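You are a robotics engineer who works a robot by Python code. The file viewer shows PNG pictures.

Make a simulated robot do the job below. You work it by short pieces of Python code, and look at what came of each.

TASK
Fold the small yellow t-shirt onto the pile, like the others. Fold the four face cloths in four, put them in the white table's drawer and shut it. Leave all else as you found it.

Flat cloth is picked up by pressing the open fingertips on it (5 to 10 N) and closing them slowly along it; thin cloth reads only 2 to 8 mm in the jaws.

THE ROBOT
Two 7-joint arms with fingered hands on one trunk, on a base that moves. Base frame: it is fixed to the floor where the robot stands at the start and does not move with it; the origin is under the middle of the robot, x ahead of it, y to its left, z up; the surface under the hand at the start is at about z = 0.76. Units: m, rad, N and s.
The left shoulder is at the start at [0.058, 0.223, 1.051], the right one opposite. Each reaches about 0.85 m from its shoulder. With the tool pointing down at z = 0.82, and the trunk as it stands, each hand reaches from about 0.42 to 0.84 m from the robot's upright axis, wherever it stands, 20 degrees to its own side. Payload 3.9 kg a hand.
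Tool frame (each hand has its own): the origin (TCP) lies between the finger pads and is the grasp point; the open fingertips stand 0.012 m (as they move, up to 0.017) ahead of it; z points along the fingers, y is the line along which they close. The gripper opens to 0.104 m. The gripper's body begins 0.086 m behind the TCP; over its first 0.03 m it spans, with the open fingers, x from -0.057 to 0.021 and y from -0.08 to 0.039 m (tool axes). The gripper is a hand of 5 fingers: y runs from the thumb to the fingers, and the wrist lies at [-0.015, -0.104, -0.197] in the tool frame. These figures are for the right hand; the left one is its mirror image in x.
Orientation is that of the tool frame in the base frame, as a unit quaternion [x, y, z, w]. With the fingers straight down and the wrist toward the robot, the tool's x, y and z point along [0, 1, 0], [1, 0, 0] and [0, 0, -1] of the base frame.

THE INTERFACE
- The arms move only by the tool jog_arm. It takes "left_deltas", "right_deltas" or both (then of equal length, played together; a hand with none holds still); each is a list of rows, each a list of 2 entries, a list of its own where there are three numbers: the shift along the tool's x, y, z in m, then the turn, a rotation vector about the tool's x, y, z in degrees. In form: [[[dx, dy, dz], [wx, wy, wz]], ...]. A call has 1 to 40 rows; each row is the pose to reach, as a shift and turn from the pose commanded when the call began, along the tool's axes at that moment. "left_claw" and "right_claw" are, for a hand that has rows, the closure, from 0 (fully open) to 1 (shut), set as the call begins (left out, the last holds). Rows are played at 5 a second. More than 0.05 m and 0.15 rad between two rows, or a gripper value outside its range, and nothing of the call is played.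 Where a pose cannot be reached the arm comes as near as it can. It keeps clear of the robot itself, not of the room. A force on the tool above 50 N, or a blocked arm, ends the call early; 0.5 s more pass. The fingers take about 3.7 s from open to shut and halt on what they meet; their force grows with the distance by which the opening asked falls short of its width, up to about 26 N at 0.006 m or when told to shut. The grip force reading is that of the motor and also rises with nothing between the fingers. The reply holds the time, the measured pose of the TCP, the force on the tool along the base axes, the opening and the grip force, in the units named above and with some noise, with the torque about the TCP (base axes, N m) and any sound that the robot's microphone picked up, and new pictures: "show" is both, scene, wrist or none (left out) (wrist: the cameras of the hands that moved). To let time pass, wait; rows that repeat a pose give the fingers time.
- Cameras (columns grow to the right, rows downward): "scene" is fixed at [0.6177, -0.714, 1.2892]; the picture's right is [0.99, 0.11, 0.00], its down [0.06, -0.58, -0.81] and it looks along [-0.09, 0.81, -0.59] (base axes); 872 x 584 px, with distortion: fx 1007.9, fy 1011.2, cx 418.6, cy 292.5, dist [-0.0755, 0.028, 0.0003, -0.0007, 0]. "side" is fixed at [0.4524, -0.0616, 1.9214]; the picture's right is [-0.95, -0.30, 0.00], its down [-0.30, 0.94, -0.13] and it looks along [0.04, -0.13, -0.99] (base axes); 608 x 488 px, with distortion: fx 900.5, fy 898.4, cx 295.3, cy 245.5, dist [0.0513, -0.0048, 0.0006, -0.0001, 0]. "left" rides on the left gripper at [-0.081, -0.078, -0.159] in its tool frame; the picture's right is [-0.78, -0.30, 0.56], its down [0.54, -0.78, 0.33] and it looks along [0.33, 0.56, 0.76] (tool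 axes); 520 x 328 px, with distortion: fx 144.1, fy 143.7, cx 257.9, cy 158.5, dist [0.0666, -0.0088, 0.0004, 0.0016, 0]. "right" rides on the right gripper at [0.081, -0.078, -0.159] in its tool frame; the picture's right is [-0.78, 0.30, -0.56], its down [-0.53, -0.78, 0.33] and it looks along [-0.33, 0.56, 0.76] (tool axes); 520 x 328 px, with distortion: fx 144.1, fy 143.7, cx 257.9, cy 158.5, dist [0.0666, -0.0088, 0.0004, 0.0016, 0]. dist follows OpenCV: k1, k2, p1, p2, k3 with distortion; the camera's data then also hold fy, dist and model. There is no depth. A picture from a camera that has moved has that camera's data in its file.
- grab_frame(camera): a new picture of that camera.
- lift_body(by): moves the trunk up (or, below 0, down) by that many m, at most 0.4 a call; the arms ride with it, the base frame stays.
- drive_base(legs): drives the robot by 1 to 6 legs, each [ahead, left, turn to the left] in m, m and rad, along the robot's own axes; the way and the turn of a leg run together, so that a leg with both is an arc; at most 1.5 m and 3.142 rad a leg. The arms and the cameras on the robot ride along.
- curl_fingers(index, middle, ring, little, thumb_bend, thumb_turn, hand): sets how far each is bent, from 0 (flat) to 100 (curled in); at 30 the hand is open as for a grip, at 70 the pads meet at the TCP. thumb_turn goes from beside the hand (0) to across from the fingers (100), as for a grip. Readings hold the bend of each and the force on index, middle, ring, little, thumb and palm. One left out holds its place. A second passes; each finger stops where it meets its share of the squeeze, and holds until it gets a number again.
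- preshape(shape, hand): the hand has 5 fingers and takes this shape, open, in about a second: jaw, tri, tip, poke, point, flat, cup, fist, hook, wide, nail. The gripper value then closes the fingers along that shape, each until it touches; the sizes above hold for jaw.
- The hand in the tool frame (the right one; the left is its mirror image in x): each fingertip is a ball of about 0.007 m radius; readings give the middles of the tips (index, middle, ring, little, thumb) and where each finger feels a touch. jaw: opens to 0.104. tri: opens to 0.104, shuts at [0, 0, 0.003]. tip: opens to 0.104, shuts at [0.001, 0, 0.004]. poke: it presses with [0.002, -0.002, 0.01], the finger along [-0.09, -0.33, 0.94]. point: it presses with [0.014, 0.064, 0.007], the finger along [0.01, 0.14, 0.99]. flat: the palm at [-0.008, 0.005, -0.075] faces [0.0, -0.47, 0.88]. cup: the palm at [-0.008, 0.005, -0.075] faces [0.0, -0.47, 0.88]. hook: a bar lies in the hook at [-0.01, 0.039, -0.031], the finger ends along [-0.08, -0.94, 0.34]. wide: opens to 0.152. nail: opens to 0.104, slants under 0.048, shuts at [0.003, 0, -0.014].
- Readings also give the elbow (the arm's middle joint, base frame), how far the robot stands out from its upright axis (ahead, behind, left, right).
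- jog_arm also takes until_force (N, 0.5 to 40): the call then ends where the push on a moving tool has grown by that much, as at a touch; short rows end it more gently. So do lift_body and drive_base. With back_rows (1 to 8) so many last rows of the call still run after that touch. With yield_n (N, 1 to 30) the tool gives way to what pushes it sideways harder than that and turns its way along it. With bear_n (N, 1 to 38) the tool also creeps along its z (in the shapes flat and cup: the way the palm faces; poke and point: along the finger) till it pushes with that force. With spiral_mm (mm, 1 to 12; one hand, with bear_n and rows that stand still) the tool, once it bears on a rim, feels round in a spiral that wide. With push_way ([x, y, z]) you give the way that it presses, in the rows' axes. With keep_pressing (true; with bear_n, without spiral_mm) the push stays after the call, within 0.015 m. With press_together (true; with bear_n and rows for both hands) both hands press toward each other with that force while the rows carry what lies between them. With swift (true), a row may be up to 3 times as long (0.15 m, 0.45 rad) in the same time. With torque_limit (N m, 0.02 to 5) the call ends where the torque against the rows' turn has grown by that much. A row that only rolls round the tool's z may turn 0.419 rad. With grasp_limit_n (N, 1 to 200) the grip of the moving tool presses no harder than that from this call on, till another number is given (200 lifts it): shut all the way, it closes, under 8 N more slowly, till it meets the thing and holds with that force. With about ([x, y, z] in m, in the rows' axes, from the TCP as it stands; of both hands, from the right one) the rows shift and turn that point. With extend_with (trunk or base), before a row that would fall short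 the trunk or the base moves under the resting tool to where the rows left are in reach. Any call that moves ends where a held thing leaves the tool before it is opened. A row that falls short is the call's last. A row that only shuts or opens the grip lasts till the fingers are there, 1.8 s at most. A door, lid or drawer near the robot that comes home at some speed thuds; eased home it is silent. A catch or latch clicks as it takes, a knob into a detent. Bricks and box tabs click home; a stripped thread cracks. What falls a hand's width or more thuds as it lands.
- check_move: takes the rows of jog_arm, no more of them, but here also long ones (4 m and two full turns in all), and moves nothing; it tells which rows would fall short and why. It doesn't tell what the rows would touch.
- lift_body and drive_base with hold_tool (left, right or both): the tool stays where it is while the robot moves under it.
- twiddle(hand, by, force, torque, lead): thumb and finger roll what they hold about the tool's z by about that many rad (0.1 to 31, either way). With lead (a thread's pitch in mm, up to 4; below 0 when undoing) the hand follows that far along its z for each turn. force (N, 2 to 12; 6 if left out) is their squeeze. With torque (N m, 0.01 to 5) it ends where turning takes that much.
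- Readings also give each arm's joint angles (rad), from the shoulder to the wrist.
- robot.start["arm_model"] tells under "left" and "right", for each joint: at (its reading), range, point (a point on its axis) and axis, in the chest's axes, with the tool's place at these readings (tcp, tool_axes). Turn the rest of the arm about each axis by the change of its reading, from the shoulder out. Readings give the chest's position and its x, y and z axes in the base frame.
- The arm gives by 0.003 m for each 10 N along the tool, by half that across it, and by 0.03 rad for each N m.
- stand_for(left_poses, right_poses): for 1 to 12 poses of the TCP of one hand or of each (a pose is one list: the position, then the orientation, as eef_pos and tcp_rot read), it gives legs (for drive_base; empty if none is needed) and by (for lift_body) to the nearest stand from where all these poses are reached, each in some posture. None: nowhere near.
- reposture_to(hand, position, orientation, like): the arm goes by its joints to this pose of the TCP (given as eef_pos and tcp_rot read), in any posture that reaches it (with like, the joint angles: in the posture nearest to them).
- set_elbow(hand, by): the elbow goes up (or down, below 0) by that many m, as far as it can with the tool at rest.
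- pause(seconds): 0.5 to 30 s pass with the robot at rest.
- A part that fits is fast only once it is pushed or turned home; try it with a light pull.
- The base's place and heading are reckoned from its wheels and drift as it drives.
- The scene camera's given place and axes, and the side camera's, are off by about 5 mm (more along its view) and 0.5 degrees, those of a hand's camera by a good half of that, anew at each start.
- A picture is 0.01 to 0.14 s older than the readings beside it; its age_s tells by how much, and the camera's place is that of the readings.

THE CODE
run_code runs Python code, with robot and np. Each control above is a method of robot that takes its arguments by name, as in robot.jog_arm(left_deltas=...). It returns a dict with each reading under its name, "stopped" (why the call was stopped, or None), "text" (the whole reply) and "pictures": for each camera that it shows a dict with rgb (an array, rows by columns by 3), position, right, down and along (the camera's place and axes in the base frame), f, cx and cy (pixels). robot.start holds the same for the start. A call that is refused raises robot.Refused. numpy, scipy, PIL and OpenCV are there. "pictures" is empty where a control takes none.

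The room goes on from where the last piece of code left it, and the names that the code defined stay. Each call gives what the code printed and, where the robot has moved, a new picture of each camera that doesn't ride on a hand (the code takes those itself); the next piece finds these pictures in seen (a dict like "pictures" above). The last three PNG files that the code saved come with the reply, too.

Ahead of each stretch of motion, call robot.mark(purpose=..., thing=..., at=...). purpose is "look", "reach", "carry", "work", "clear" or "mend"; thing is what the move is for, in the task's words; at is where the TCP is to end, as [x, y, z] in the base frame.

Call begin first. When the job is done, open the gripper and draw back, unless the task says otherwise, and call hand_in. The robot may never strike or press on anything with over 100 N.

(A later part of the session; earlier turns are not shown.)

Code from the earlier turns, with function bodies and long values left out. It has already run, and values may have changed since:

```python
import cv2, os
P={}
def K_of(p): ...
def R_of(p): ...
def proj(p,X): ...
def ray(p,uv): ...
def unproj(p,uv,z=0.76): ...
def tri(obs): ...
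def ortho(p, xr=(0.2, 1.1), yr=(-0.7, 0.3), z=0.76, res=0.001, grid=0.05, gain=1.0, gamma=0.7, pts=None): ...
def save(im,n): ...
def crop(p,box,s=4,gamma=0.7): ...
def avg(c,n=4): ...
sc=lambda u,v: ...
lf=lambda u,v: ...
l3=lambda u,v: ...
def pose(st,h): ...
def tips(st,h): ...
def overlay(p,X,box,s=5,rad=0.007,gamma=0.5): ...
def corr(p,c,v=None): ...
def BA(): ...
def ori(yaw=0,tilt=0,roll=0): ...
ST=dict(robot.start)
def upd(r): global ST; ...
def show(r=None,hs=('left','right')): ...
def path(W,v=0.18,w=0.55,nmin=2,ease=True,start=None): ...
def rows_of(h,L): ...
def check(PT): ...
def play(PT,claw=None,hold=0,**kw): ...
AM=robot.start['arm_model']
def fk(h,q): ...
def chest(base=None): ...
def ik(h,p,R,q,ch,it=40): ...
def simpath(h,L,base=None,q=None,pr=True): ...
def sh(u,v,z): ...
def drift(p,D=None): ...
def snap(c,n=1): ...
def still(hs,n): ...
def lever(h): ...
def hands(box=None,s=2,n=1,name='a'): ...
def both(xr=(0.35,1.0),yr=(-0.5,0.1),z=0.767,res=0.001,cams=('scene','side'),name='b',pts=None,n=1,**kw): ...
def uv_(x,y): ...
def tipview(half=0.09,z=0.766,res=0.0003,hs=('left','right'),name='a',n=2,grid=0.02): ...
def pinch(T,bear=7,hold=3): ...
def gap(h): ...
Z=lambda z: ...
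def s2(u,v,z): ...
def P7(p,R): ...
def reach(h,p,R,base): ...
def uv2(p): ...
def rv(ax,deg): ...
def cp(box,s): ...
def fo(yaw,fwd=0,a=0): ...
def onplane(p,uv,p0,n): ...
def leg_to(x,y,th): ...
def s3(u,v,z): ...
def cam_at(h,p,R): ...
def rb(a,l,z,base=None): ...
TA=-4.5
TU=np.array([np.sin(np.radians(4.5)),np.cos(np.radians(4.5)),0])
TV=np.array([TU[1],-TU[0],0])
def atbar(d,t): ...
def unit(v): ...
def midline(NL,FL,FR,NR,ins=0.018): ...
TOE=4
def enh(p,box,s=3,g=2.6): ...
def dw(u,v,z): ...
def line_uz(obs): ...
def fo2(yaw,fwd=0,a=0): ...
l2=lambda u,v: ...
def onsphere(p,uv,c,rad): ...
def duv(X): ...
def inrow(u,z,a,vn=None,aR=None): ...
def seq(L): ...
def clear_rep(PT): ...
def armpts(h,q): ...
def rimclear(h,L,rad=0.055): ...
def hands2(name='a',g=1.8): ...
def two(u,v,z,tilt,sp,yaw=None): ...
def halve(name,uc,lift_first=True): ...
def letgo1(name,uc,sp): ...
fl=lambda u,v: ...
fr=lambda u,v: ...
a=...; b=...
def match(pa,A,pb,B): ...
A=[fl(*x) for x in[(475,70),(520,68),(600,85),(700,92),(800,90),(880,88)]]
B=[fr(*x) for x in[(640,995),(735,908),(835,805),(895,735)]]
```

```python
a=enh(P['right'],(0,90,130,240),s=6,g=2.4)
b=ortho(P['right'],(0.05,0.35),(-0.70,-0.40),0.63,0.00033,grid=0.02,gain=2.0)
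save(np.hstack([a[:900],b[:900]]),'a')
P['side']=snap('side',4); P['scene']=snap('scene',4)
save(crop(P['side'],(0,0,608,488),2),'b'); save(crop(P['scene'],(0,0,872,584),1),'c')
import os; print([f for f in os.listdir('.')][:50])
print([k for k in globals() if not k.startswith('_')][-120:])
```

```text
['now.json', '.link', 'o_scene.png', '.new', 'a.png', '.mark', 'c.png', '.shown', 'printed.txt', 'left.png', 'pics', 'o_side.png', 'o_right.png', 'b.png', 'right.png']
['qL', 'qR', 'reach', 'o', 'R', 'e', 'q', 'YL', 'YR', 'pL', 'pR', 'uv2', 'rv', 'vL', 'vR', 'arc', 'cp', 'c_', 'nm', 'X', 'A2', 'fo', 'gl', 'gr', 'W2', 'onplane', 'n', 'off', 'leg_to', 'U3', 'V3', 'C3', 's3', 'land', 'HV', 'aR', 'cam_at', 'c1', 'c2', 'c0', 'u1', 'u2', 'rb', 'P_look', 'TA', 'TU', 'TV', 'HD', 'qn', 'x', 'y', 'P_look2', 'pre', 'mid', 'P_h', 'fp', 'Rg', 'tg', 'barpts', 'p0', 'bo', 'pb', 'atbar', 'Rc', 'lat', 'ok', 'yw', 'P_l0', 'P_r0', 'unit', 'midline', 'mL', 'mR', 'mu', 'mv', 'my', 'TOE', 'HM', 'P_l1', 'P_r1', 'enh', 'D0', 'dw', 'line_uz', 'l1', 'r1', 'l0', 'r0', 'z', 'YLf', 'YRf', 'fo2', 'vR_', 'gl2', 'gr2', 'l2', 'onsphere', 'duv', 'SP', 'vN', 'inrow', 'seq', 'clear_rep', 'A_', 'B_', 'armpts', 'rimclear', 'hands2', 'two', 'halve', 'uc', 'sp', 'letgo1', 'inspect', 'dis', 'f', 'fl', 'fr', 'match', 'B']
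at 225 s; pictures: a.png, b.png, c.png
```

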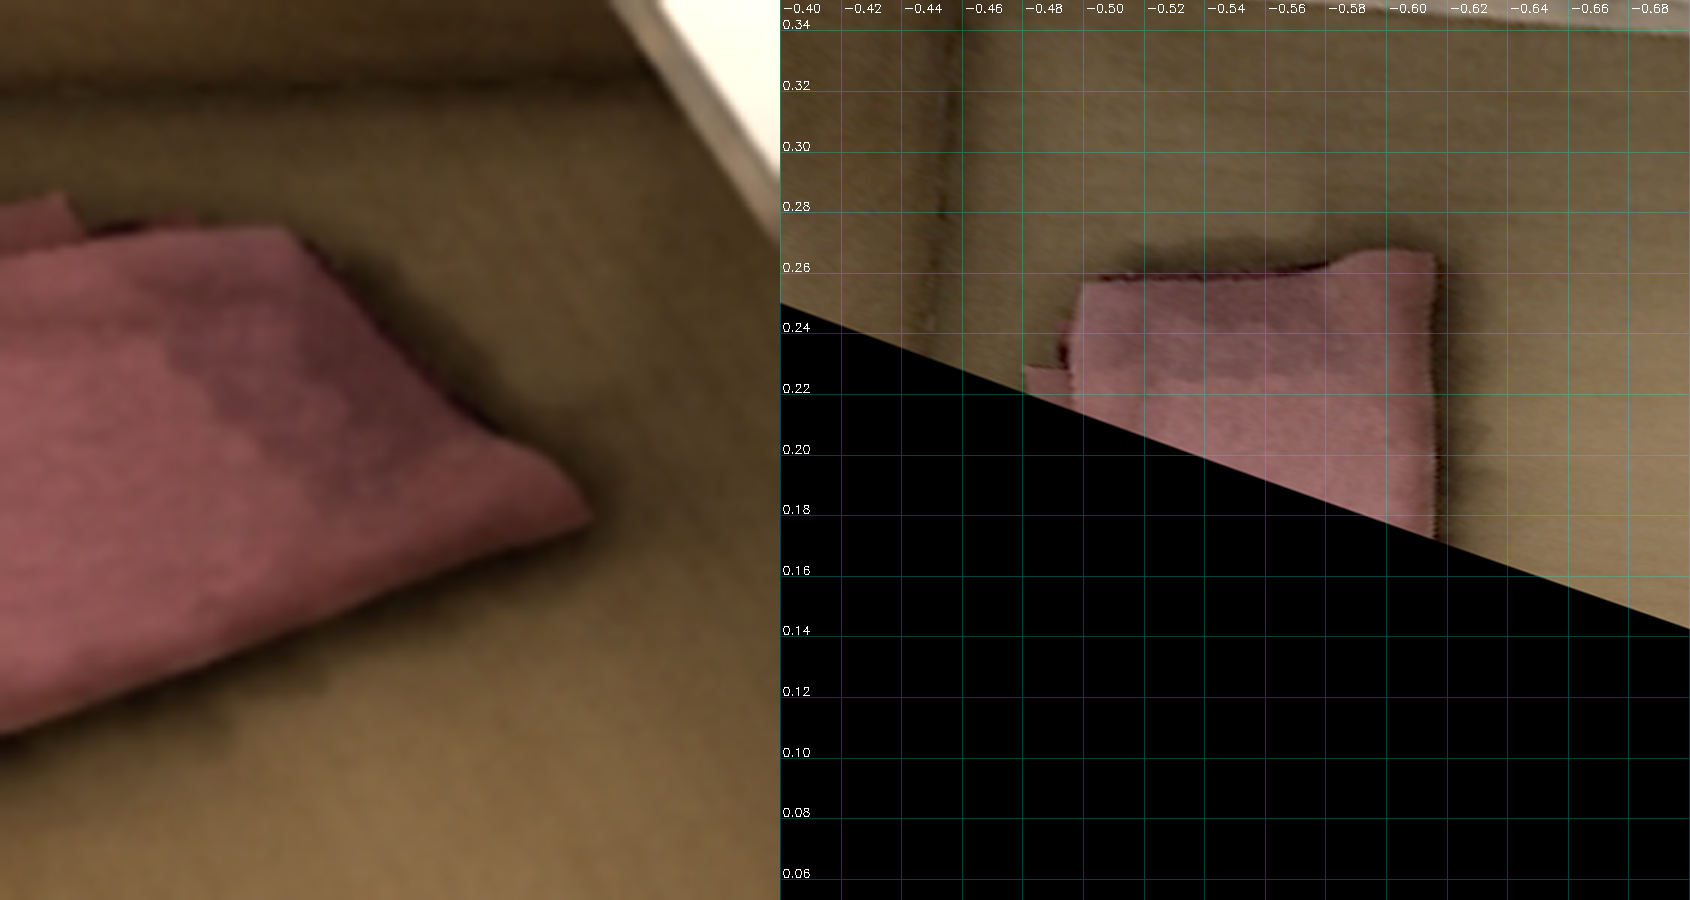

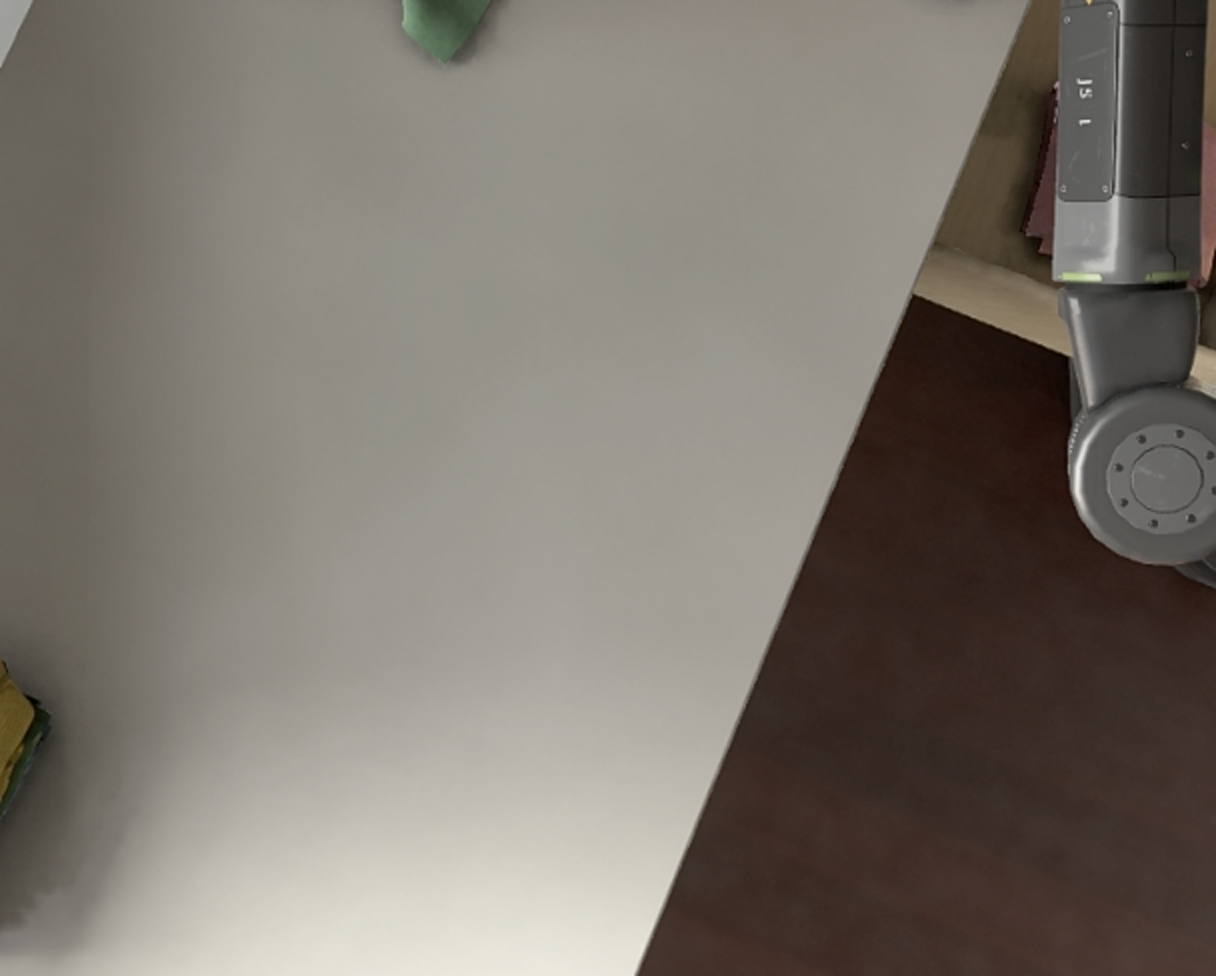

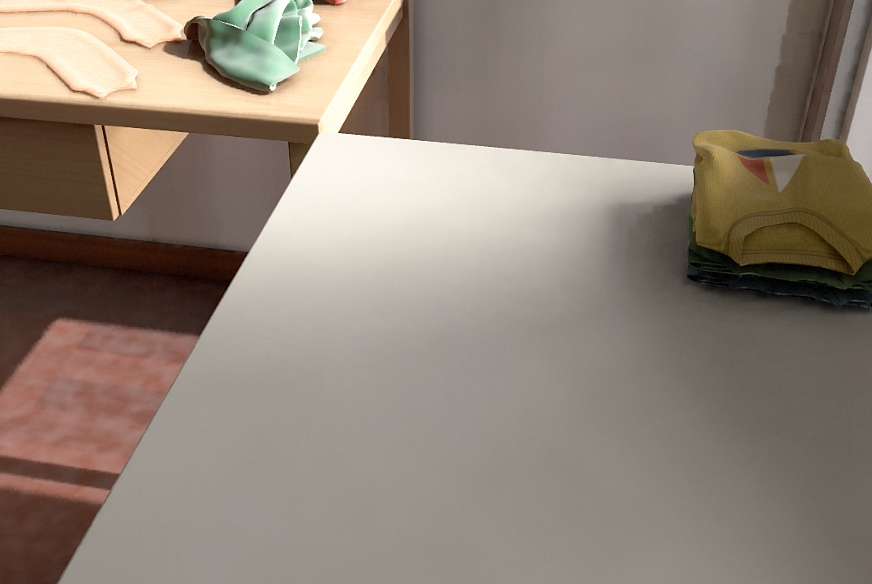

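```python
for yw,tl in[(-85,40),(-75,40),(-70,35)]:
    PT=path({'left':[(np.array([0.50,-0.59,0.81]),ori(yw,tl))]})
    print(yw,tl,check(PT)); q,w=simpath('left',PT['left'],pr=False); print(np.round(q,2),w, PT['left'][-1][0]+PT['left'][-1][1].apply([-0.081,-0.078,-0.159]), np.round(armpts('left',q),2)[[3,5,6]].tolist())
print(AM['left']['range'],ST['left_joint angles'],ST['right_joint angles'])
```

```text
-85 40 every row is in reach
[ 1.16  0.34 -0.57  0.77  1.97 -1.31 -1.45] 4.361333589826687e-16 [ 0.40519295 -0.43572121  0.88166363] [[0.2, -0.34, 0.89], [0.5, -0.38, 0.89], [0.5, -0.44, 0.88]]
-75 40 every row is in reach
[ 1.04  0.44 -0.62  1.06  1.96 -1.03 -1.28] 3.7460272807822283e-16 [ 0.37984305 -0.45452812  0.88166363] [[0.17, -0.3, 0.87], [0.46, -0.39, 0.89], [0.47, -0.44, 0.88]]
-70 35 every row is in reach
[ 1.08  0.53 -0.76  1.19  1.91 -0.87 -1.1 ] 5.040479780693752e-16 [ 0.37084013 -0.47196434  0.89550621] [[0.17, -0.28, 0.88], [0.45, -0.4, 0.91], [0.46, -0.45, 0.89]]
[[-1.15192, 2.96706], [-0.40143, 2.56563], [-2.56563, 2.56563], [0.03491, 2.51327], [-2.86234, 2.86234], [-2.00713, 2.00713], [-3.00197, 3.00197]] [1.382, 0.565, -1.126, 1.819, 0.874, -1.222, 0.642] [1.759, 0.909, -1.616, 2.058, 1.033, -0.923, 0.805]
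at 225 s; pictures: scene, side
```

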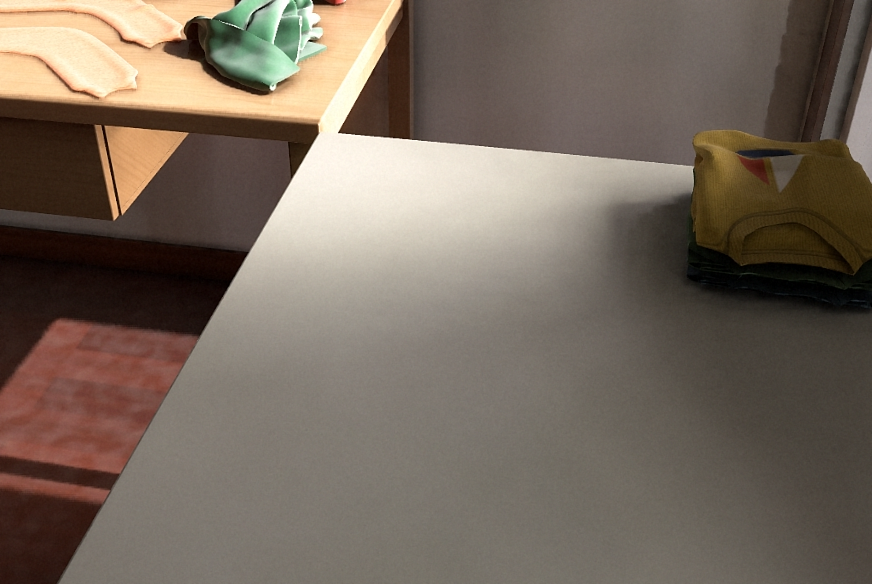

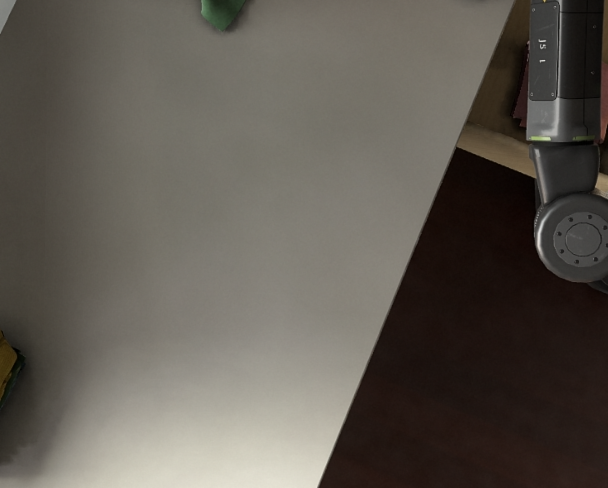

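```python
tg=np.array([0.505,-0.595,0.81])
robot.mark(purpose='look',thing='blue face cloth (lower hem)',at=list(tg))
r=play(path({'left':[(tg,ori(-82,40))]})); show(r)
P['left']=snap('left',10)
uv=proj(P['left'],[[0.34,-0.587,0.76],[0.50,-0.587,0.76],[0.45,-0.84,.78]]); print(uv)
save(enh(P['left'],(0,0,520,328),s=2,g=1.5),'a')
c=proj(P['left'],[[0.43,-0.6,0.77]])[0].astype(int)
save(enh(P['left'],(max(c[0]-75,0),max(c[1]-70,0),min(c[0]+75,520),min(c[1]+60,328)),s=8,g=1.8),'b')
```

```text
t 227.7 stopped None base [-0.1629, -0.6273, -0.084] chest [-0.1371, -0.6307, 1.0575]
  left [ 0.5055 -0.5939  0.8112] ypr [-82.2  39.8   0.4] F [0.2, -0.1, 0.6] w 0.0336 gf 0.1 ff [0.0, 0.0, 0.0, 0.1, 0.0, 0.0] elb [0.194, -0.318, 0.9]
  right [ 0.3545 -0.794   0.8643] ypr [25.8  8.3  0.2] F [0.0, 0.0, 0.2] w 0.0336 gf 0.1 ff [0.0, 0.0, 0.0, 0.0, 0.0, 0.0] elb [0.076, -1.119, 1.055]
[[460.08206722 153.65281066]
 [283.30032464 213.80850388]
 [302.3332849  127.52992556]]
at 228 s; pictures: scene, side, a.png, b.png
```

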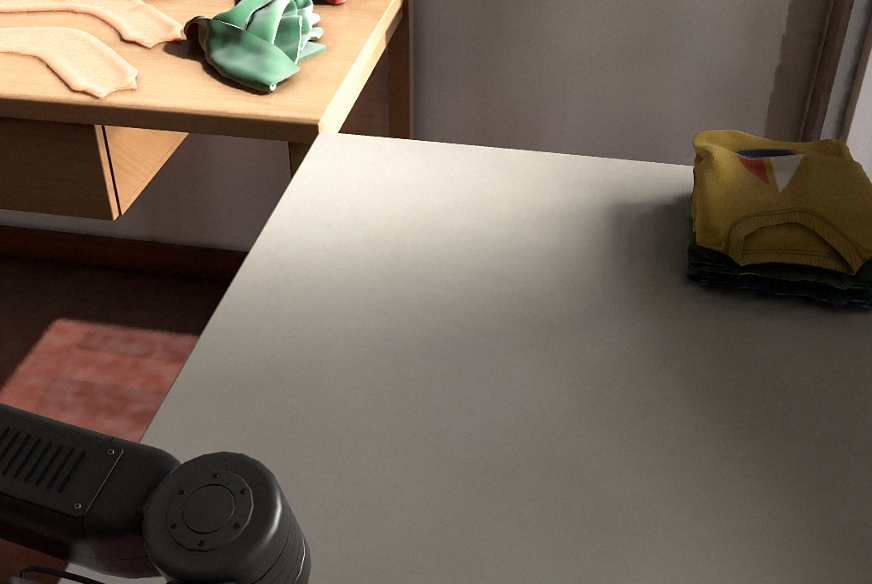

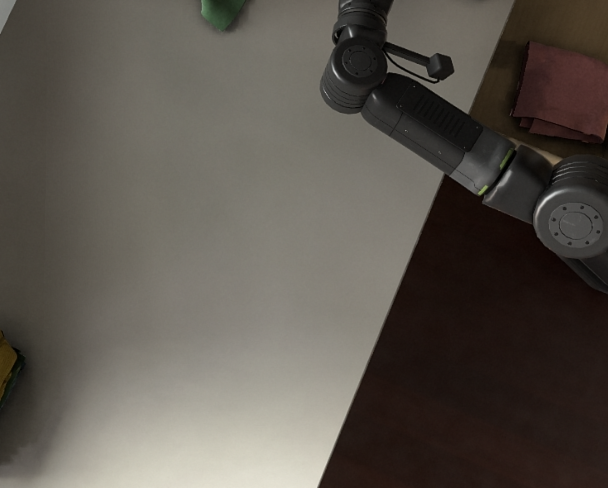

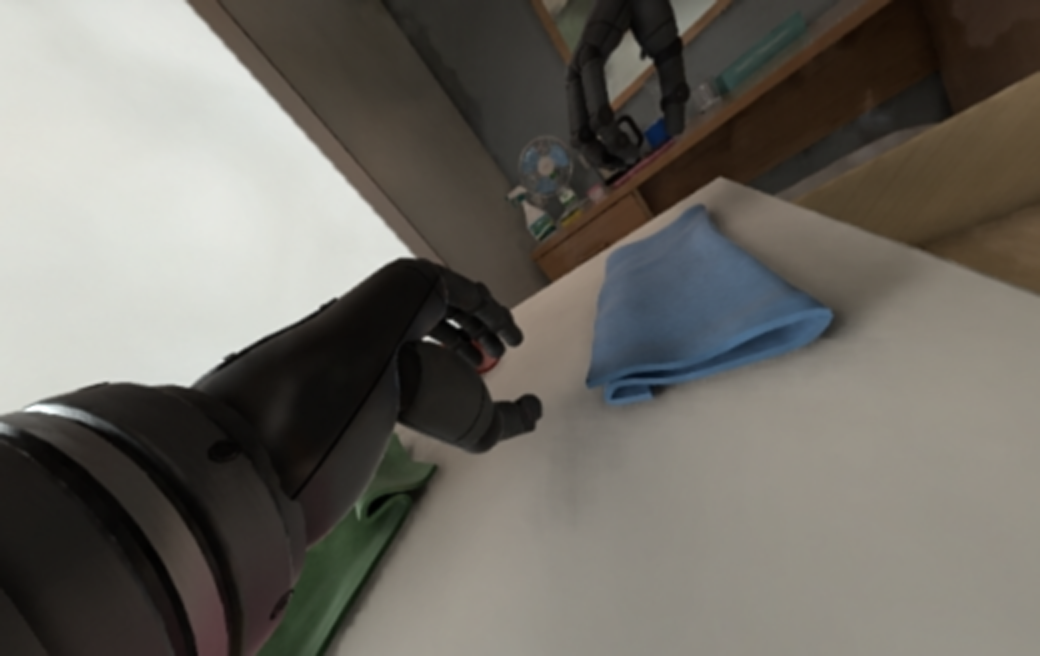

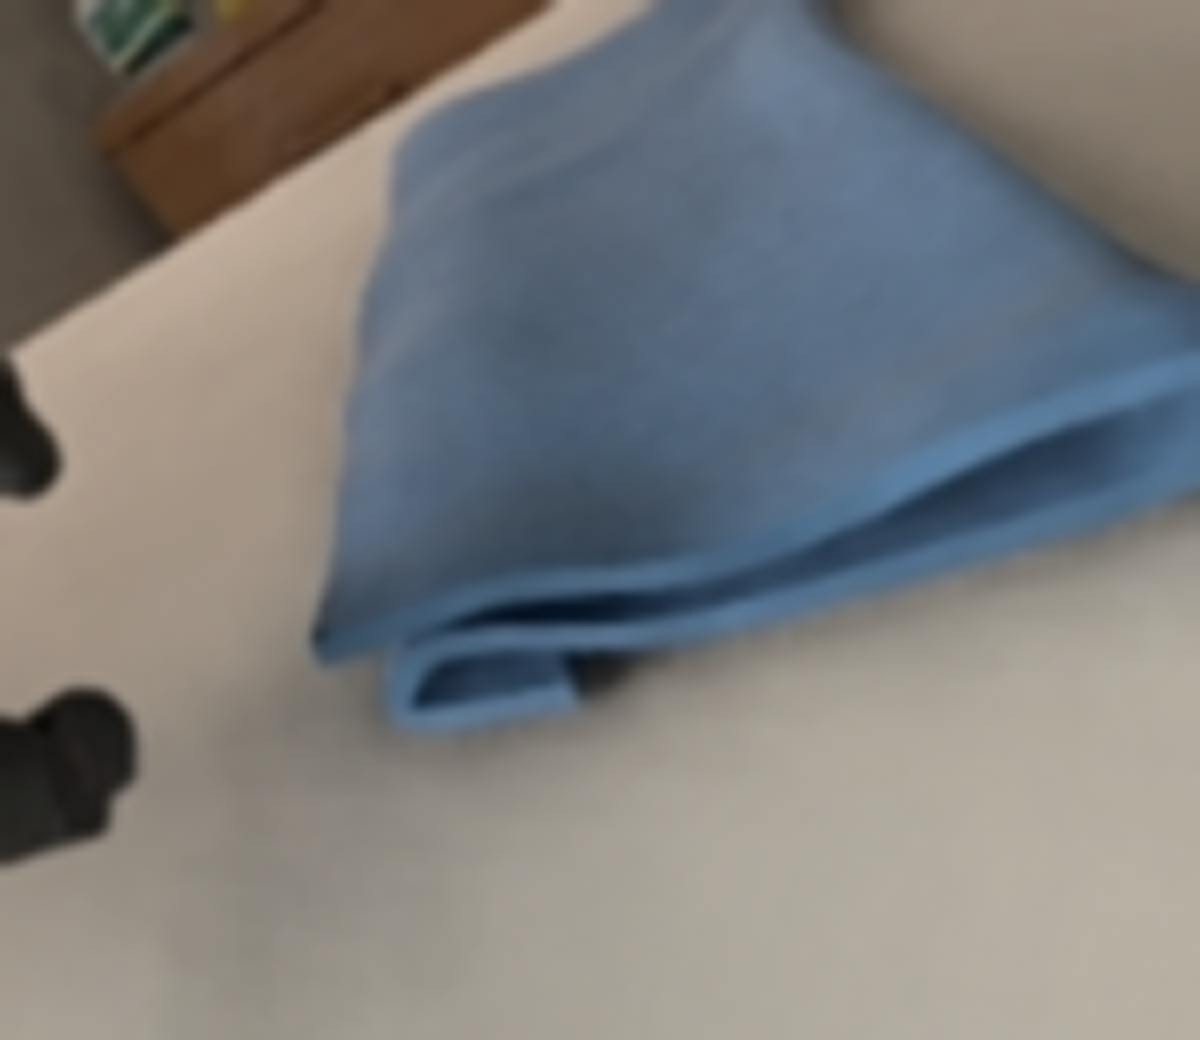

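```python
def sideview(p,p0,e1,e2,r1,r2,res=0.0002,g=1.8,grid=0.01):
    a=np.arange(r1[0],r1[1],res); b=np.arange(r2[1],r2[0],-res); B,A=np.meshgrid(b,a,indexing='ij')
    uv=proj(p,np.array(p0)+A.reshape(-1,1)*np.array(e1)+B.reshape(-1,1)*np.array(e2)).astype(np.float32)
    im=cv2.remap(p['rgb'],uv[:,0].reshape(A.shape),uv[:,1].reshape(A.shape),cv2.INTER_CUBIC); im=(np.clip(im/255.*g,0,1)**.8*255).astype(np.uint8); ov=im.copy()
    for x in np.arange(np.ceil(r1[0]/grid)*grid,r1[1],grid):
        c=int((x-r1[0])/res); cv2.line(ov,(c,0),(c,im.shape[0]),(0,255,255),1)
    for y in np.arange(np.ceil(r2[0]/grid)*grid,r2[1],grid):
        c=int((r2[1]-y)/res); cv2.line(ov,(0,c),(im.shape[1],c),(0,255,255),1)
    im=cv2.addWeighted(ov,.25,im,.75,0)
    for x in np.arange(np.ceil(r1[0]/grid)*grid,r1[1],grid): cv2.putText(im,f'{x:.2f}',(int((x-r1[0])/res)+2,12),0,.4,(255,255,255),1)
    for y in np.arange(np.ceil(r2[0]/grid)*grid,r2[1],grid): cv2.putText(im,f'{y:.2f}',(2,int((r2[1]-y)/res)-2),0,.4,(255,255,255),1)
    return im
save(sideview(P['left'],[0,-0.588,0],[1,0,0],[0,0,1],(0.34,0.52),(0.74,0.81),res=0.00016),'a')
P['side']=snap('side',10)
save(enh(P['side'],(490,25,608,160),s=8,g=2.2),'b')
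```

```text
at 228 s; pictures: a.png, b.png
```

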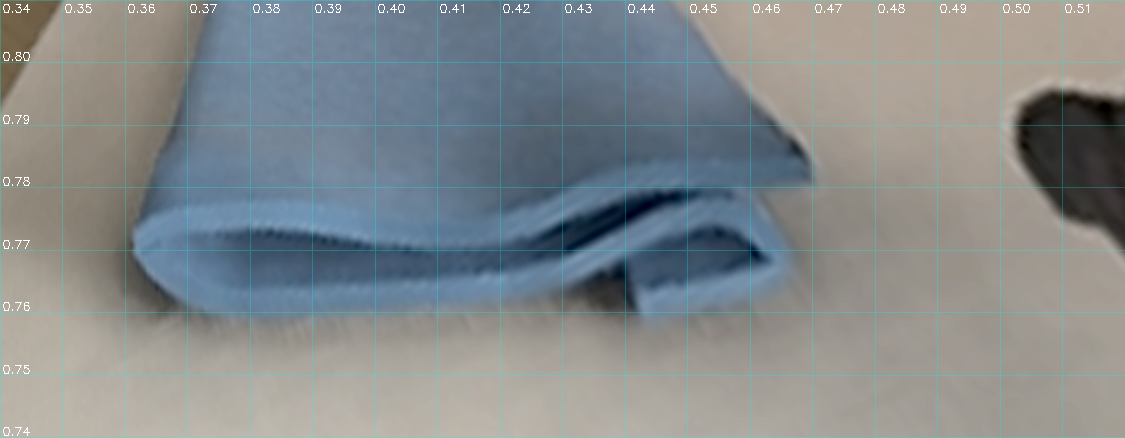

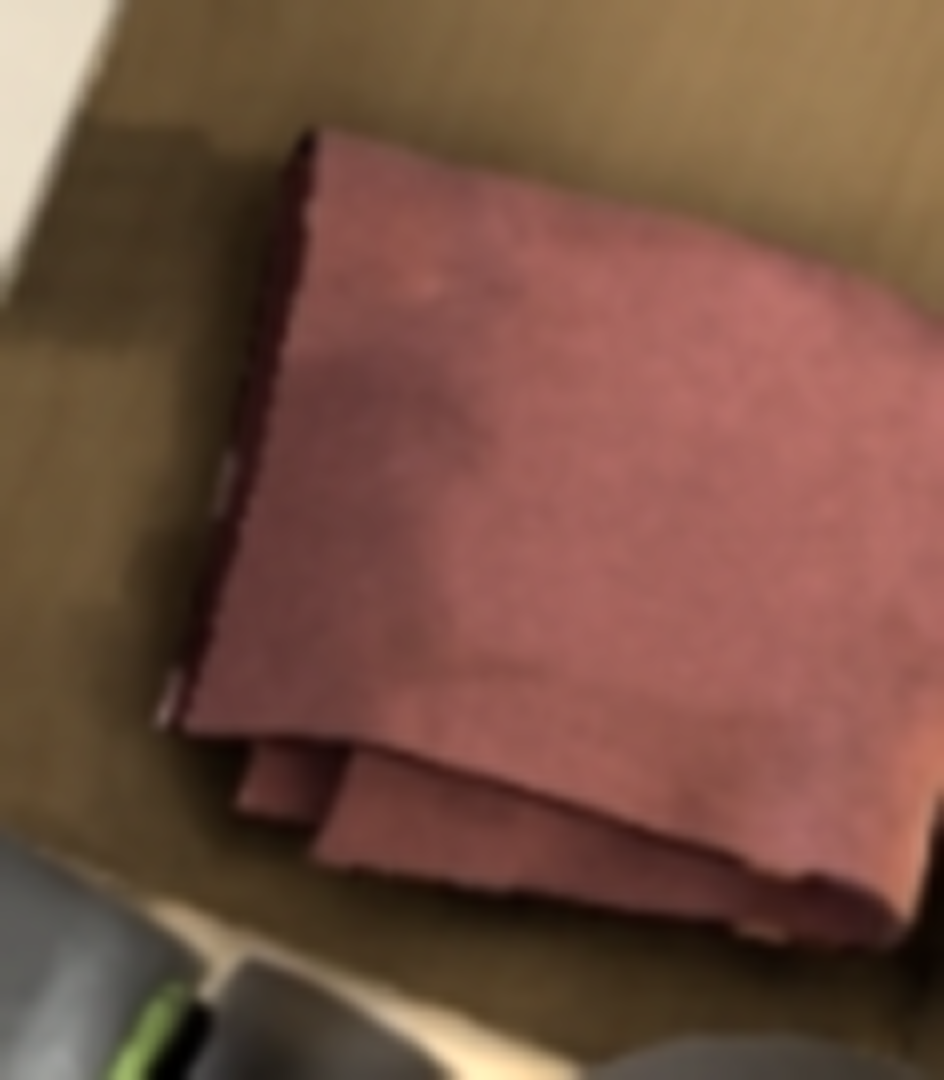

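```python
print(ST['left_fingertips'],ST['right_fingertips'])
def fc(h): return np.mean(np.array(ST[h+'_fingertips'])[:2],0)*[0,1,1]
def byfinger(h,u,v,z,tilt,yaw=None):
    R=ori((TA+(-TOE if h=='left' else TOE)) if yaw is None else yaw,tilt); return (dw(u,v,z)-R.apply(fc(h)),R)
print(duv([[0.363,-0.587,0],[0.338,-0.8325,0]]))
uc=-0.061; sp=0.19
U={'left':uc+sp/2,'right':uc-sp/2}; VA={'left':0.0617,'right':0.0573}
def fpose(dv,z,t,absv=None): return {h:byfinger(h,U[h],(VA[h]+dv) if absv is None else absv,z,t) for h in U}
H=fpose(.032,.795,6)
L=[H,fpose(.032,.774,6),fpose(0,.773,8,.066),fpose(0,.773,22,.043),fpose(0,.773,38,.025),two(uc,.006,.775,38,sp),two(uc,-.02,.82,20,sp),two(uc,-.035,.85,8,sp),two(uc,-.02,.81,0,sp),two(uc,.06,.80,-10,sp),two(uc,.175,.785,-25,sp)]
for h in U:
    simpath(h,seq(L)[h]); print(rimclear(h,seq(L)[h]))
print(check(path(seq(L))))
```

```text
[[-0.0059, 0.0243, 0.0033], [0.0112, 0.0244, 0.0045], [0.0275, 0.0252, 0.0001], [0.0414, 0.0269, -0.0118], [-0.0008, -0.0251, 0.0037]] [[0.0052, 0.0242, 0.0038], [-0.0115, 0.0241, 0.0051], [-0.0273, 0.0243, -0.0006], [-0.0429, 0.0268, -0.0121], [0.0003, -0.0253, 0.0031]]
[[ 0.063  0.062  0.   ]
 [-0.184  0.057  0.   ]]
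left [ 0.368 -0.614  0.796] err 0.000 q [ 1.06  0.43 -1.02  2.    0.37 -1.65  1.04] elb [ 0.17 -0.31  0.87]
left [ 0.368 -0.614  0.775] err 0.000 q [ 1.05  0.45 -1.07  1.98  0.35 -1.59  1.07] elb [ 0.17 -0.3   0.87]
left [ 0.34  -0.612  0.773] err 0.000 q [ 1.04  0.49 -1.14  2.09  0.3  -1.63  1.16] elb [ 0.16 -0.29  0.87]
left [ 0.318 -0.61   0.767] err 0.000 q [ 0.92  0.54 -1.26  2.23 -0.09 -1.58  1.27] elb [ 0.13 -0.28  0.84]
left [ 0.302 -0.609  0.761] err 0.000 q [ 0.76  0.57 -1.38  2.24 -0.59 -1.49  1.37] elb [ 0.1  -0.26  0.82]
left [ 0.305 -0.611  0.775] err 0.000 q [ 0.74  0.56 -1.32  2.26 -0.57 -1.49  1.31] elb [ 0.09 -0.27  0.81]
left [ 0.279 -0.609  0.82 ] err 0.000 q [ 0.85  0.43 -1.09  2.4  -0.06 -1.83  1.08] elb [ 0.13 -0.31  0.82]
left [ 0.264 -0.608  0.85 ] err 0.000 q [ 1.18  0.45 -1.13  2.38  0.45 -1.98  1.3 ] elb [ 0.19 -0.31  0.9 ]
left [ 0.279 -0.609  0.81 ] err 0.000 q [ 1.26  0.51 -1.25  2.24  0.61 -1.8   1.36] elb [ 0.2  -0.29  0.92]
left [ 0.358 -0.615  0.8  ] err 0.000 q [ 1.39  0.47 -1.27  1.83  0.86 -1.6   1.17] elb [ 0.21 -0.3   0.95]
left [ 0.473 -0.624  0.785] err 0.000 q [ 1.53  0.17 -1.28  0.93  1.13 -1.48  0.66] elb [ 0.24 -0.4   0.99]
[(0.122, np.float64(0.87)), (0.109, np.float64(0.87)), (0.114, np.float64(0.87)), (0.088, np.float64(0.84)), (0.049, np.float64(0.82)), (0.05, np.float64(0.81)), (0.072, np.float64(0.82)), (0.15, np.float64(0.9)), (0.167, np.float64(0.92)), (0.148, np.float64(0.95)), (0.181, np.float64(0.99))]
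right [ 0.348 -0.807  0.797] err 0.000 q [ 1.59  0.8  -1.64  2.1   0.66 -1.27  1.38] elb [ 0.1  -1.1   1.01]
right [ 0.348 -0.807  0.776] err 0.000 q [ 1.53  0.8  -1.63  2.08  0.6  -1.25  1.39] elb [ 0.1  -1.09  1.  ]
right [ 0.325 -0.805  0.774] err 0.000 q [ 1.48  0.83 -1.63  2.18  0.51 -1.3   1.44] elb [ 0.09 -1.1   0.99]
right [ 0.303 -0.803  0.768] err 0.000 q [ 1.31  0.87 -1.67  2.32  0.03 -1.38  1.59] elb [ 0.07 -1.11  0.96]
right [ 0.287 -0.802  0.762] err 0.000 q [ 1.07  0.88 -1.71  2.33 -0.52 -1.43  1.69] elb [ 0.04 -1.11  0.91]
right [ 0.29  -0.8    0.775] err 0.000 q [ 1.04  0.88 -1.63  2.36 -0.49 -1.43  1.63] elb [ 0.03 -1.11  0.91]
right [ 0.264 -0.798  0.82 ] err 0.009 q [ 1.24  0.89 -1.44  2.49  0.19 -1.57  1.46] elb [ 0.06 -1.11  0.95]
right [ 0.249 -0.797  0.85 ] err 0.000 q [ 1.44  0.86 -1.35  2.49  0.66 -1.64  1.43] elb [ 0.08 -1.11  0.99]
right [ 0.264 -0.798  0.81 ] err 0.000 q [ 1.43  0.85 -1.41  2.34  0.74 -1.53  1.38] elb [ 0.08 -1.11  0.99]
right [ 0.344 -0.805  0.8  ] err 0.000 q [ 1.52  0.72 -1.42  1.91  1.   -1.41  1.12] elb [ 0.12 -1.08  1.  ]
right [ 0.458 -0.814  0.785] err 0.000 q [ 1.59  0.36 -1.43  1.04  1.29 -1.4   0.6 ] elb [ 0.18 -0.98  1.01]
[(0.131, np.float64(1.01)), (0.111, np.float64(1.0)), (0.115, np.float64(0.99)), (0.118, np.float64(0.96)), (0.066, np.float64(0.91)), (0.08, np.float64(0.91)), (0.166, np.float64(0.95)), (0.218, np.float64(0.99)), (0.175, np.float64(0.99)), (0.148, np.float64(1.0)), (0.194, np.float64(1.01))]
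every row is in reach
at 228 s; pictures: scene, side
```

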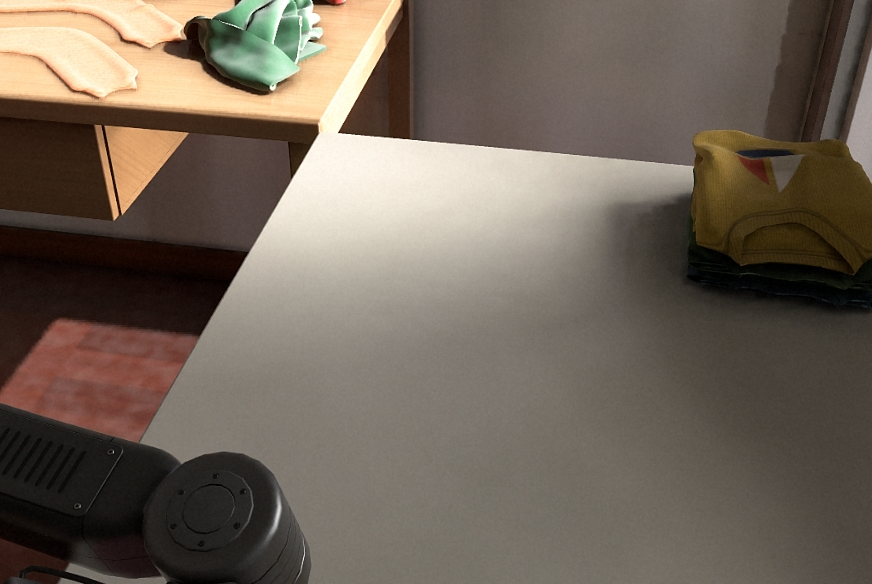

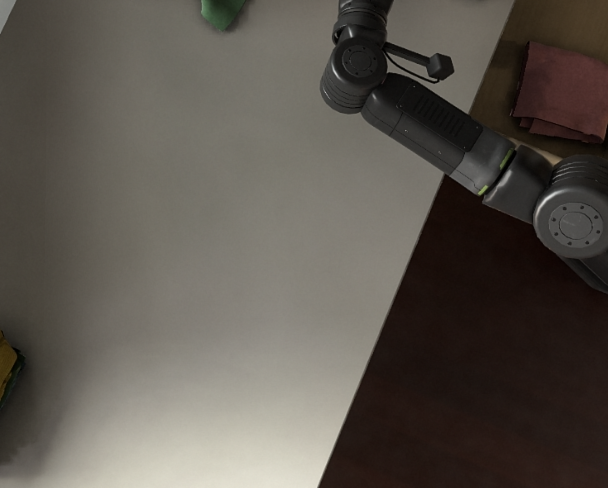

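```python
uc=-0.061; sp=0.204
U={'left':uc+sp/2,'right':uc-sp/2}
H=fpose(.032,.797,6)
robot.mark(purpose='mend',thing='blue face cloth (hem rolled under)',at=list(H['left'][0]))
mid={'left':(np.array([0.43,-0.585,0.835]),ori(-42,20)),'right':(np.array([0.352,-0.808,0.835]),ori(12,7))}
r=play(path(seq([mid,H]))); show(r)
tipview(half=0.08,z=0.772,res=0.0003)
print([duv(tips(ST,h)[[0,1,2,4]]) for h in U])
```

```text
t 231.3 stopped None base [-0.1629, -0.6273, -0.084] chest [-0.1375, -0.6309, 1.0572]
  left [ 0.3673 -0.6075  0.7983] ypr [-8.1  5.8 -0.2] F [0.4, 0.0, -0.1] w 0.0336 gf 0.1 ff [0.2, 0.0, 0.0, 0.1, 0.0, 0.1] elb [0.183, -0.29, 0.899]
  right [ 0.3467 -0.8147  0.7987] ypr [-0.7  6.   0. ] F [0.1, 0.1, 0.3] w 0.0336 gf 0.1 ff [0.0, 0.1, 0.1, 0.0, 0.1, 0.1] elb [0.096, -1.102, 1.021]
[array([[0.035, 0.092, 0.797],
       [0.052, 0.094, 0.796],
       [0.068, 0.095, 0.801],
       [0.043, 0.044, 0.792]]), array([[-0.159,  0.088,  0.797],
       [-0.176,  0.089,  0.796],
       [-0.191,  0.09 ,  0.802],
       [-0.167,  0.039,  0.793]])]
at 231 s; pictures: scene, side, a.png
```

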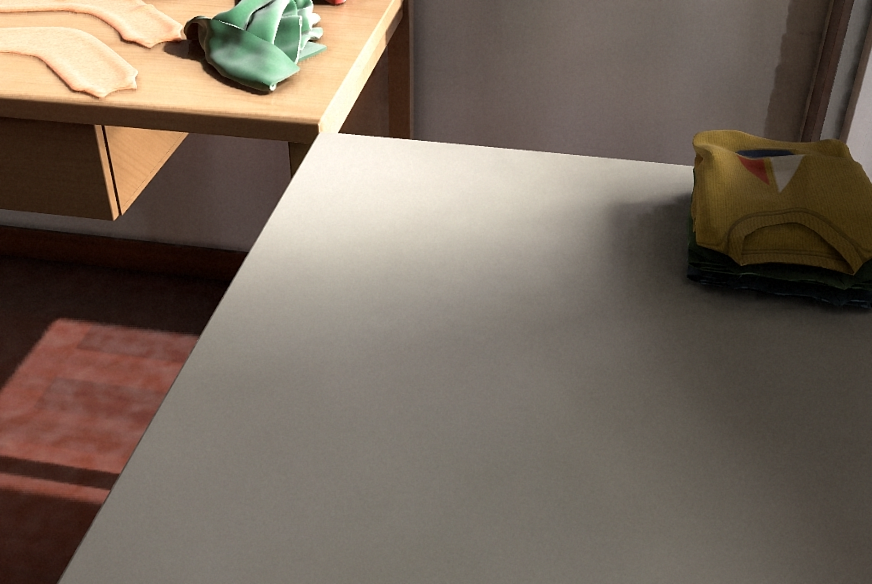

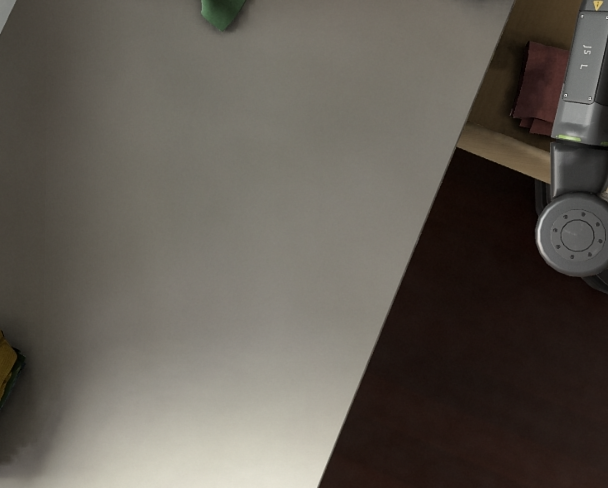

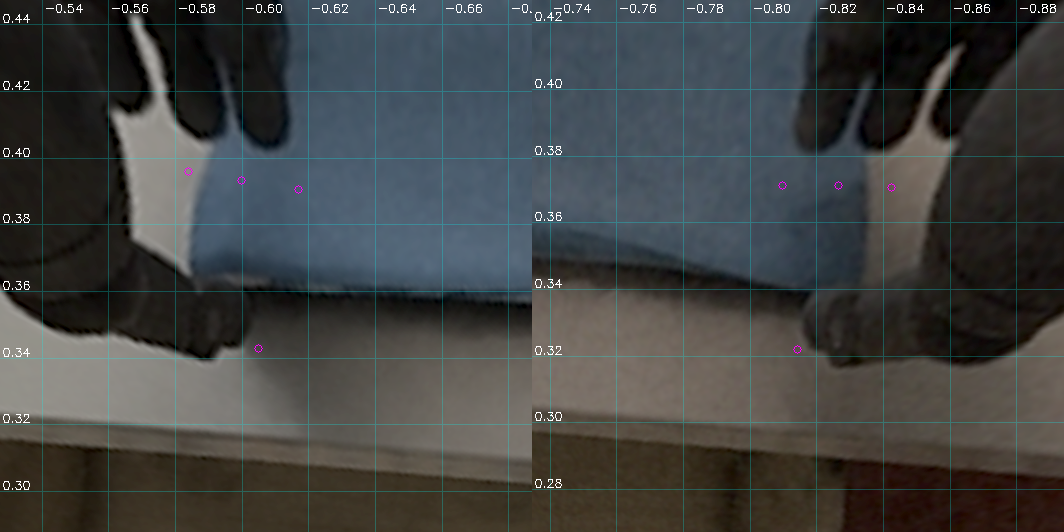

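```python
robot.mark(purpose='mend',thing='blue face cloth (draw fold over the edge)',at=list(dw(U['left'],.004,.762)))
r=play(path(seq([fpose(.032,.7745,5)]),v=0.05),hold=2,bear_n=3); show(r)
z0={h:tips(ST,h)[:2,2].min() for h in U}; print(z0,[tips(ST,h)[4,2] for h in U])
if not r['stopped'] and all(ST[h+'_finger forces'][4]<1 for h in U):
    zz={h:tips(ST,h)[:2,2].mean() for h in U}
    fp2=lambda v,t:{h:byfinger(h,U[h],v+(0.001 if h=='left' else 0),zz[h],t) for h in U}
    r=play(path(seq([fp2(.060,6),fp2(.042,18),fp2(.025,36)]),v=0.06,w=0.4),bear_n=3); show(r)
    print([duv(tips(ST,h)[[0,1,2,4]]) for h in U])
hands2()
```

```text
t 233.2 stopped None base [-0.1629, -0.6273, -0.084] chest [-0.1386, -0.6307, 1.0572]
  left [ 0.369  -0.6079  0.7743] ypr [-8.9  5.4  0.1] F [0.4, -0.4, 4.6] w 0.0346 gf 0.1 ff [0.0, 0.0, 0.0, 0.0, 0.8, 0.1] elb [0.176, -0.289, 0.889]
  right [ 0.3487 -0.8135  0.7747] ypr [-0.6  5.2 -0.1] F [-0.6, 0.1, 4.9] w 0.0344 gf 0.0 ff [0.0, 0.0, 0.0, 0.1, 0.1, 0.1] elb [0.098, -1.098, 1.008]
{'left': np.float64(0.7721173196140346), 'right': np.float64(0.7718272060330342)} [np.float64(0.7682700976919721), np.float64(0.76932452969384)]
t 236.2 stopped None base [-0.1629, -0.6272, -0.084] chest [-0.1392, -0.6305, 1.0573]
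  left [ 0.3045 -0.6024  0.7608] ypr [-8.4 36.3 -0.1] F [1.9, 0.9, 5.5] w 0.0348 gf 0.1 ff [0.0, 0.1, 0.1, 0.0, 0.0, 0.1] elb [0.11, -0.255, 0.835]
  right [ 0.2869 -0.8081  0.7612] ypr [-0.5 36.1  0.2] F [0.8, -1.2, 4.3] w 0.0354 gf 0.1 ff [0.0, 0.0, 0.1, 0.0, 0.0, 0.1] elb [0.047, -1.113, 0.934]
[array([[ 0.035,  0.027,  0.772],
       [ 0.053,  0.028,  0.772],
       [ 0.069,  0.027,  0.776],
       [ 0.044, -0.014,  0.743]]), array([[-0.156,  0.025,  0.773],
       [-0.172,  0.027,  0.773],
       [-0.19 ,  0.025,  0.776],
       [-0.165, -0.015,  0.744]])]
at 236 s; pictures: scene, side, a.png
```

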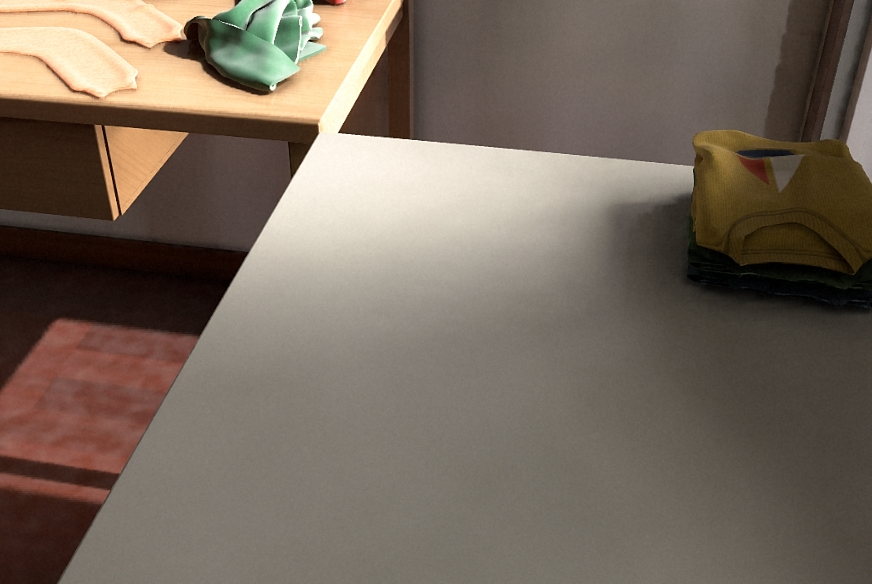

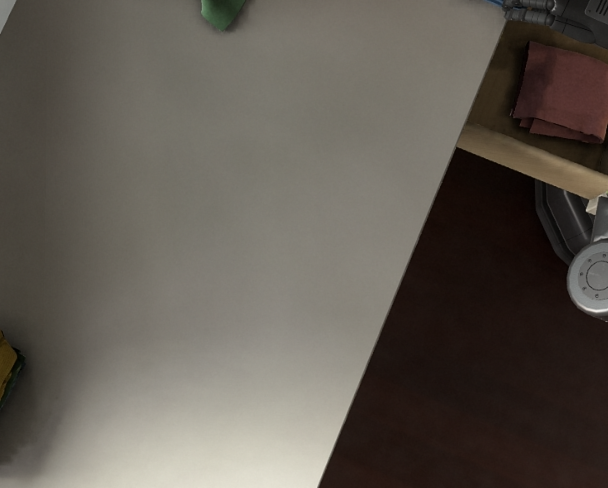

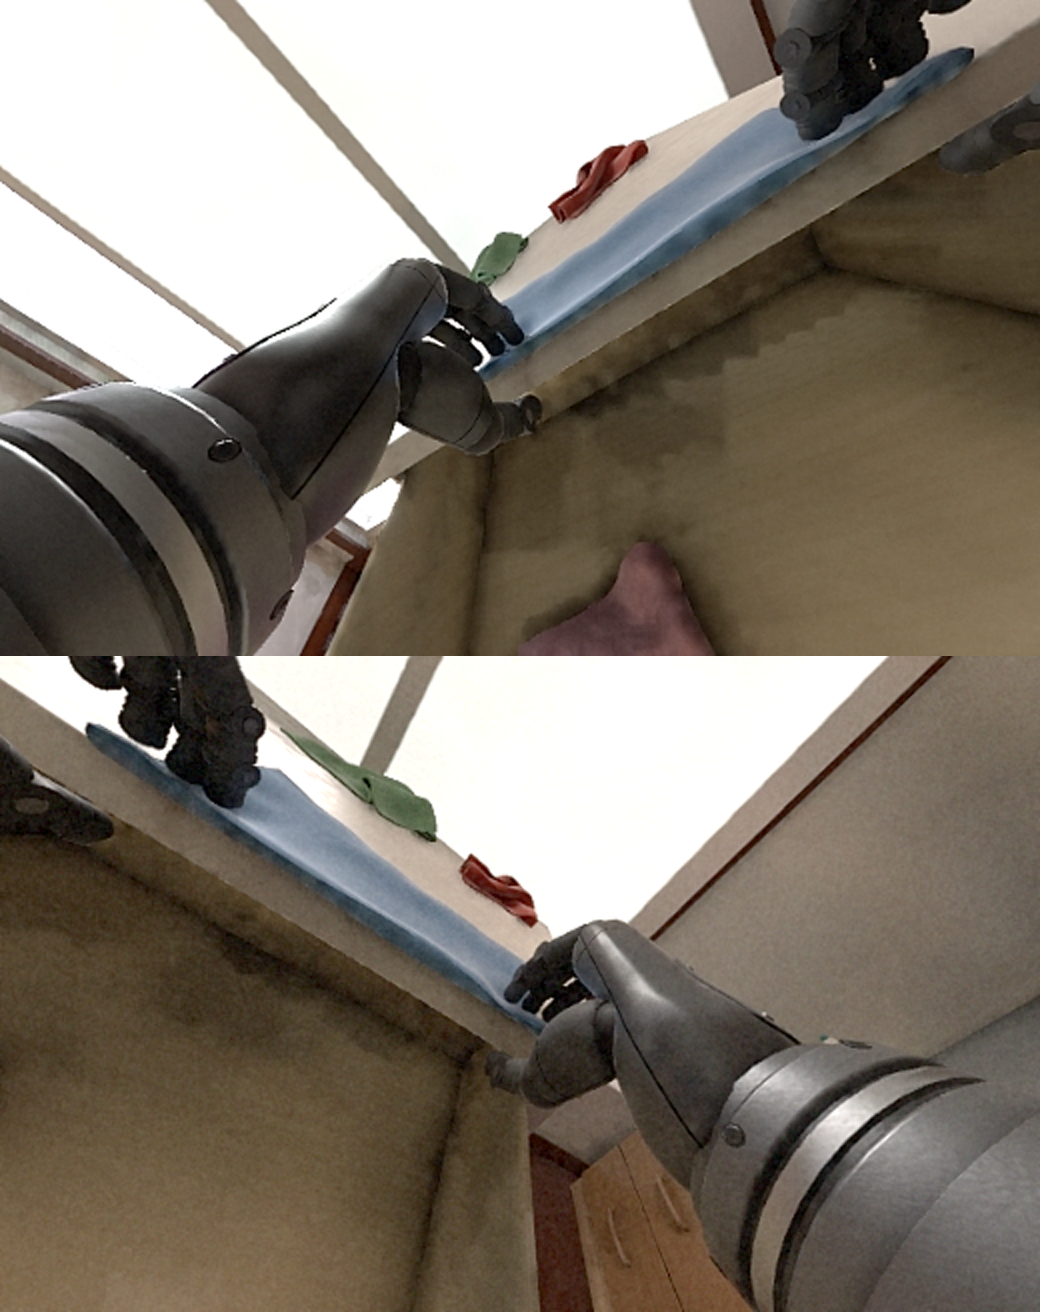

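```python
a=sideview(P['right'],dw(0.063,0,0),TV,[0,0,1],(-0.04,0.08),(0.73,0.80),res=0.0002,g=2.2)
b=sideview(P['left'],dw(-0.184,0,0),TV,[0,0,1],(-0.04,0.08),(0.73,0.80),res=0.0002,g=2.2)
save(np.vstack([a,b]),'a')
print(duv(onplane(P['right'],np.array([[44,35.]]),dw(.063,0,0),TU)),duv(onplane(P['left'],np.array([[486,26.]]),dw(-.184,0,0),TU)))
```

```text
[[0.063 0.003 0.771]] [[-0.184 -0.001  0.772]]
at 236 s; pictures: a.png
```

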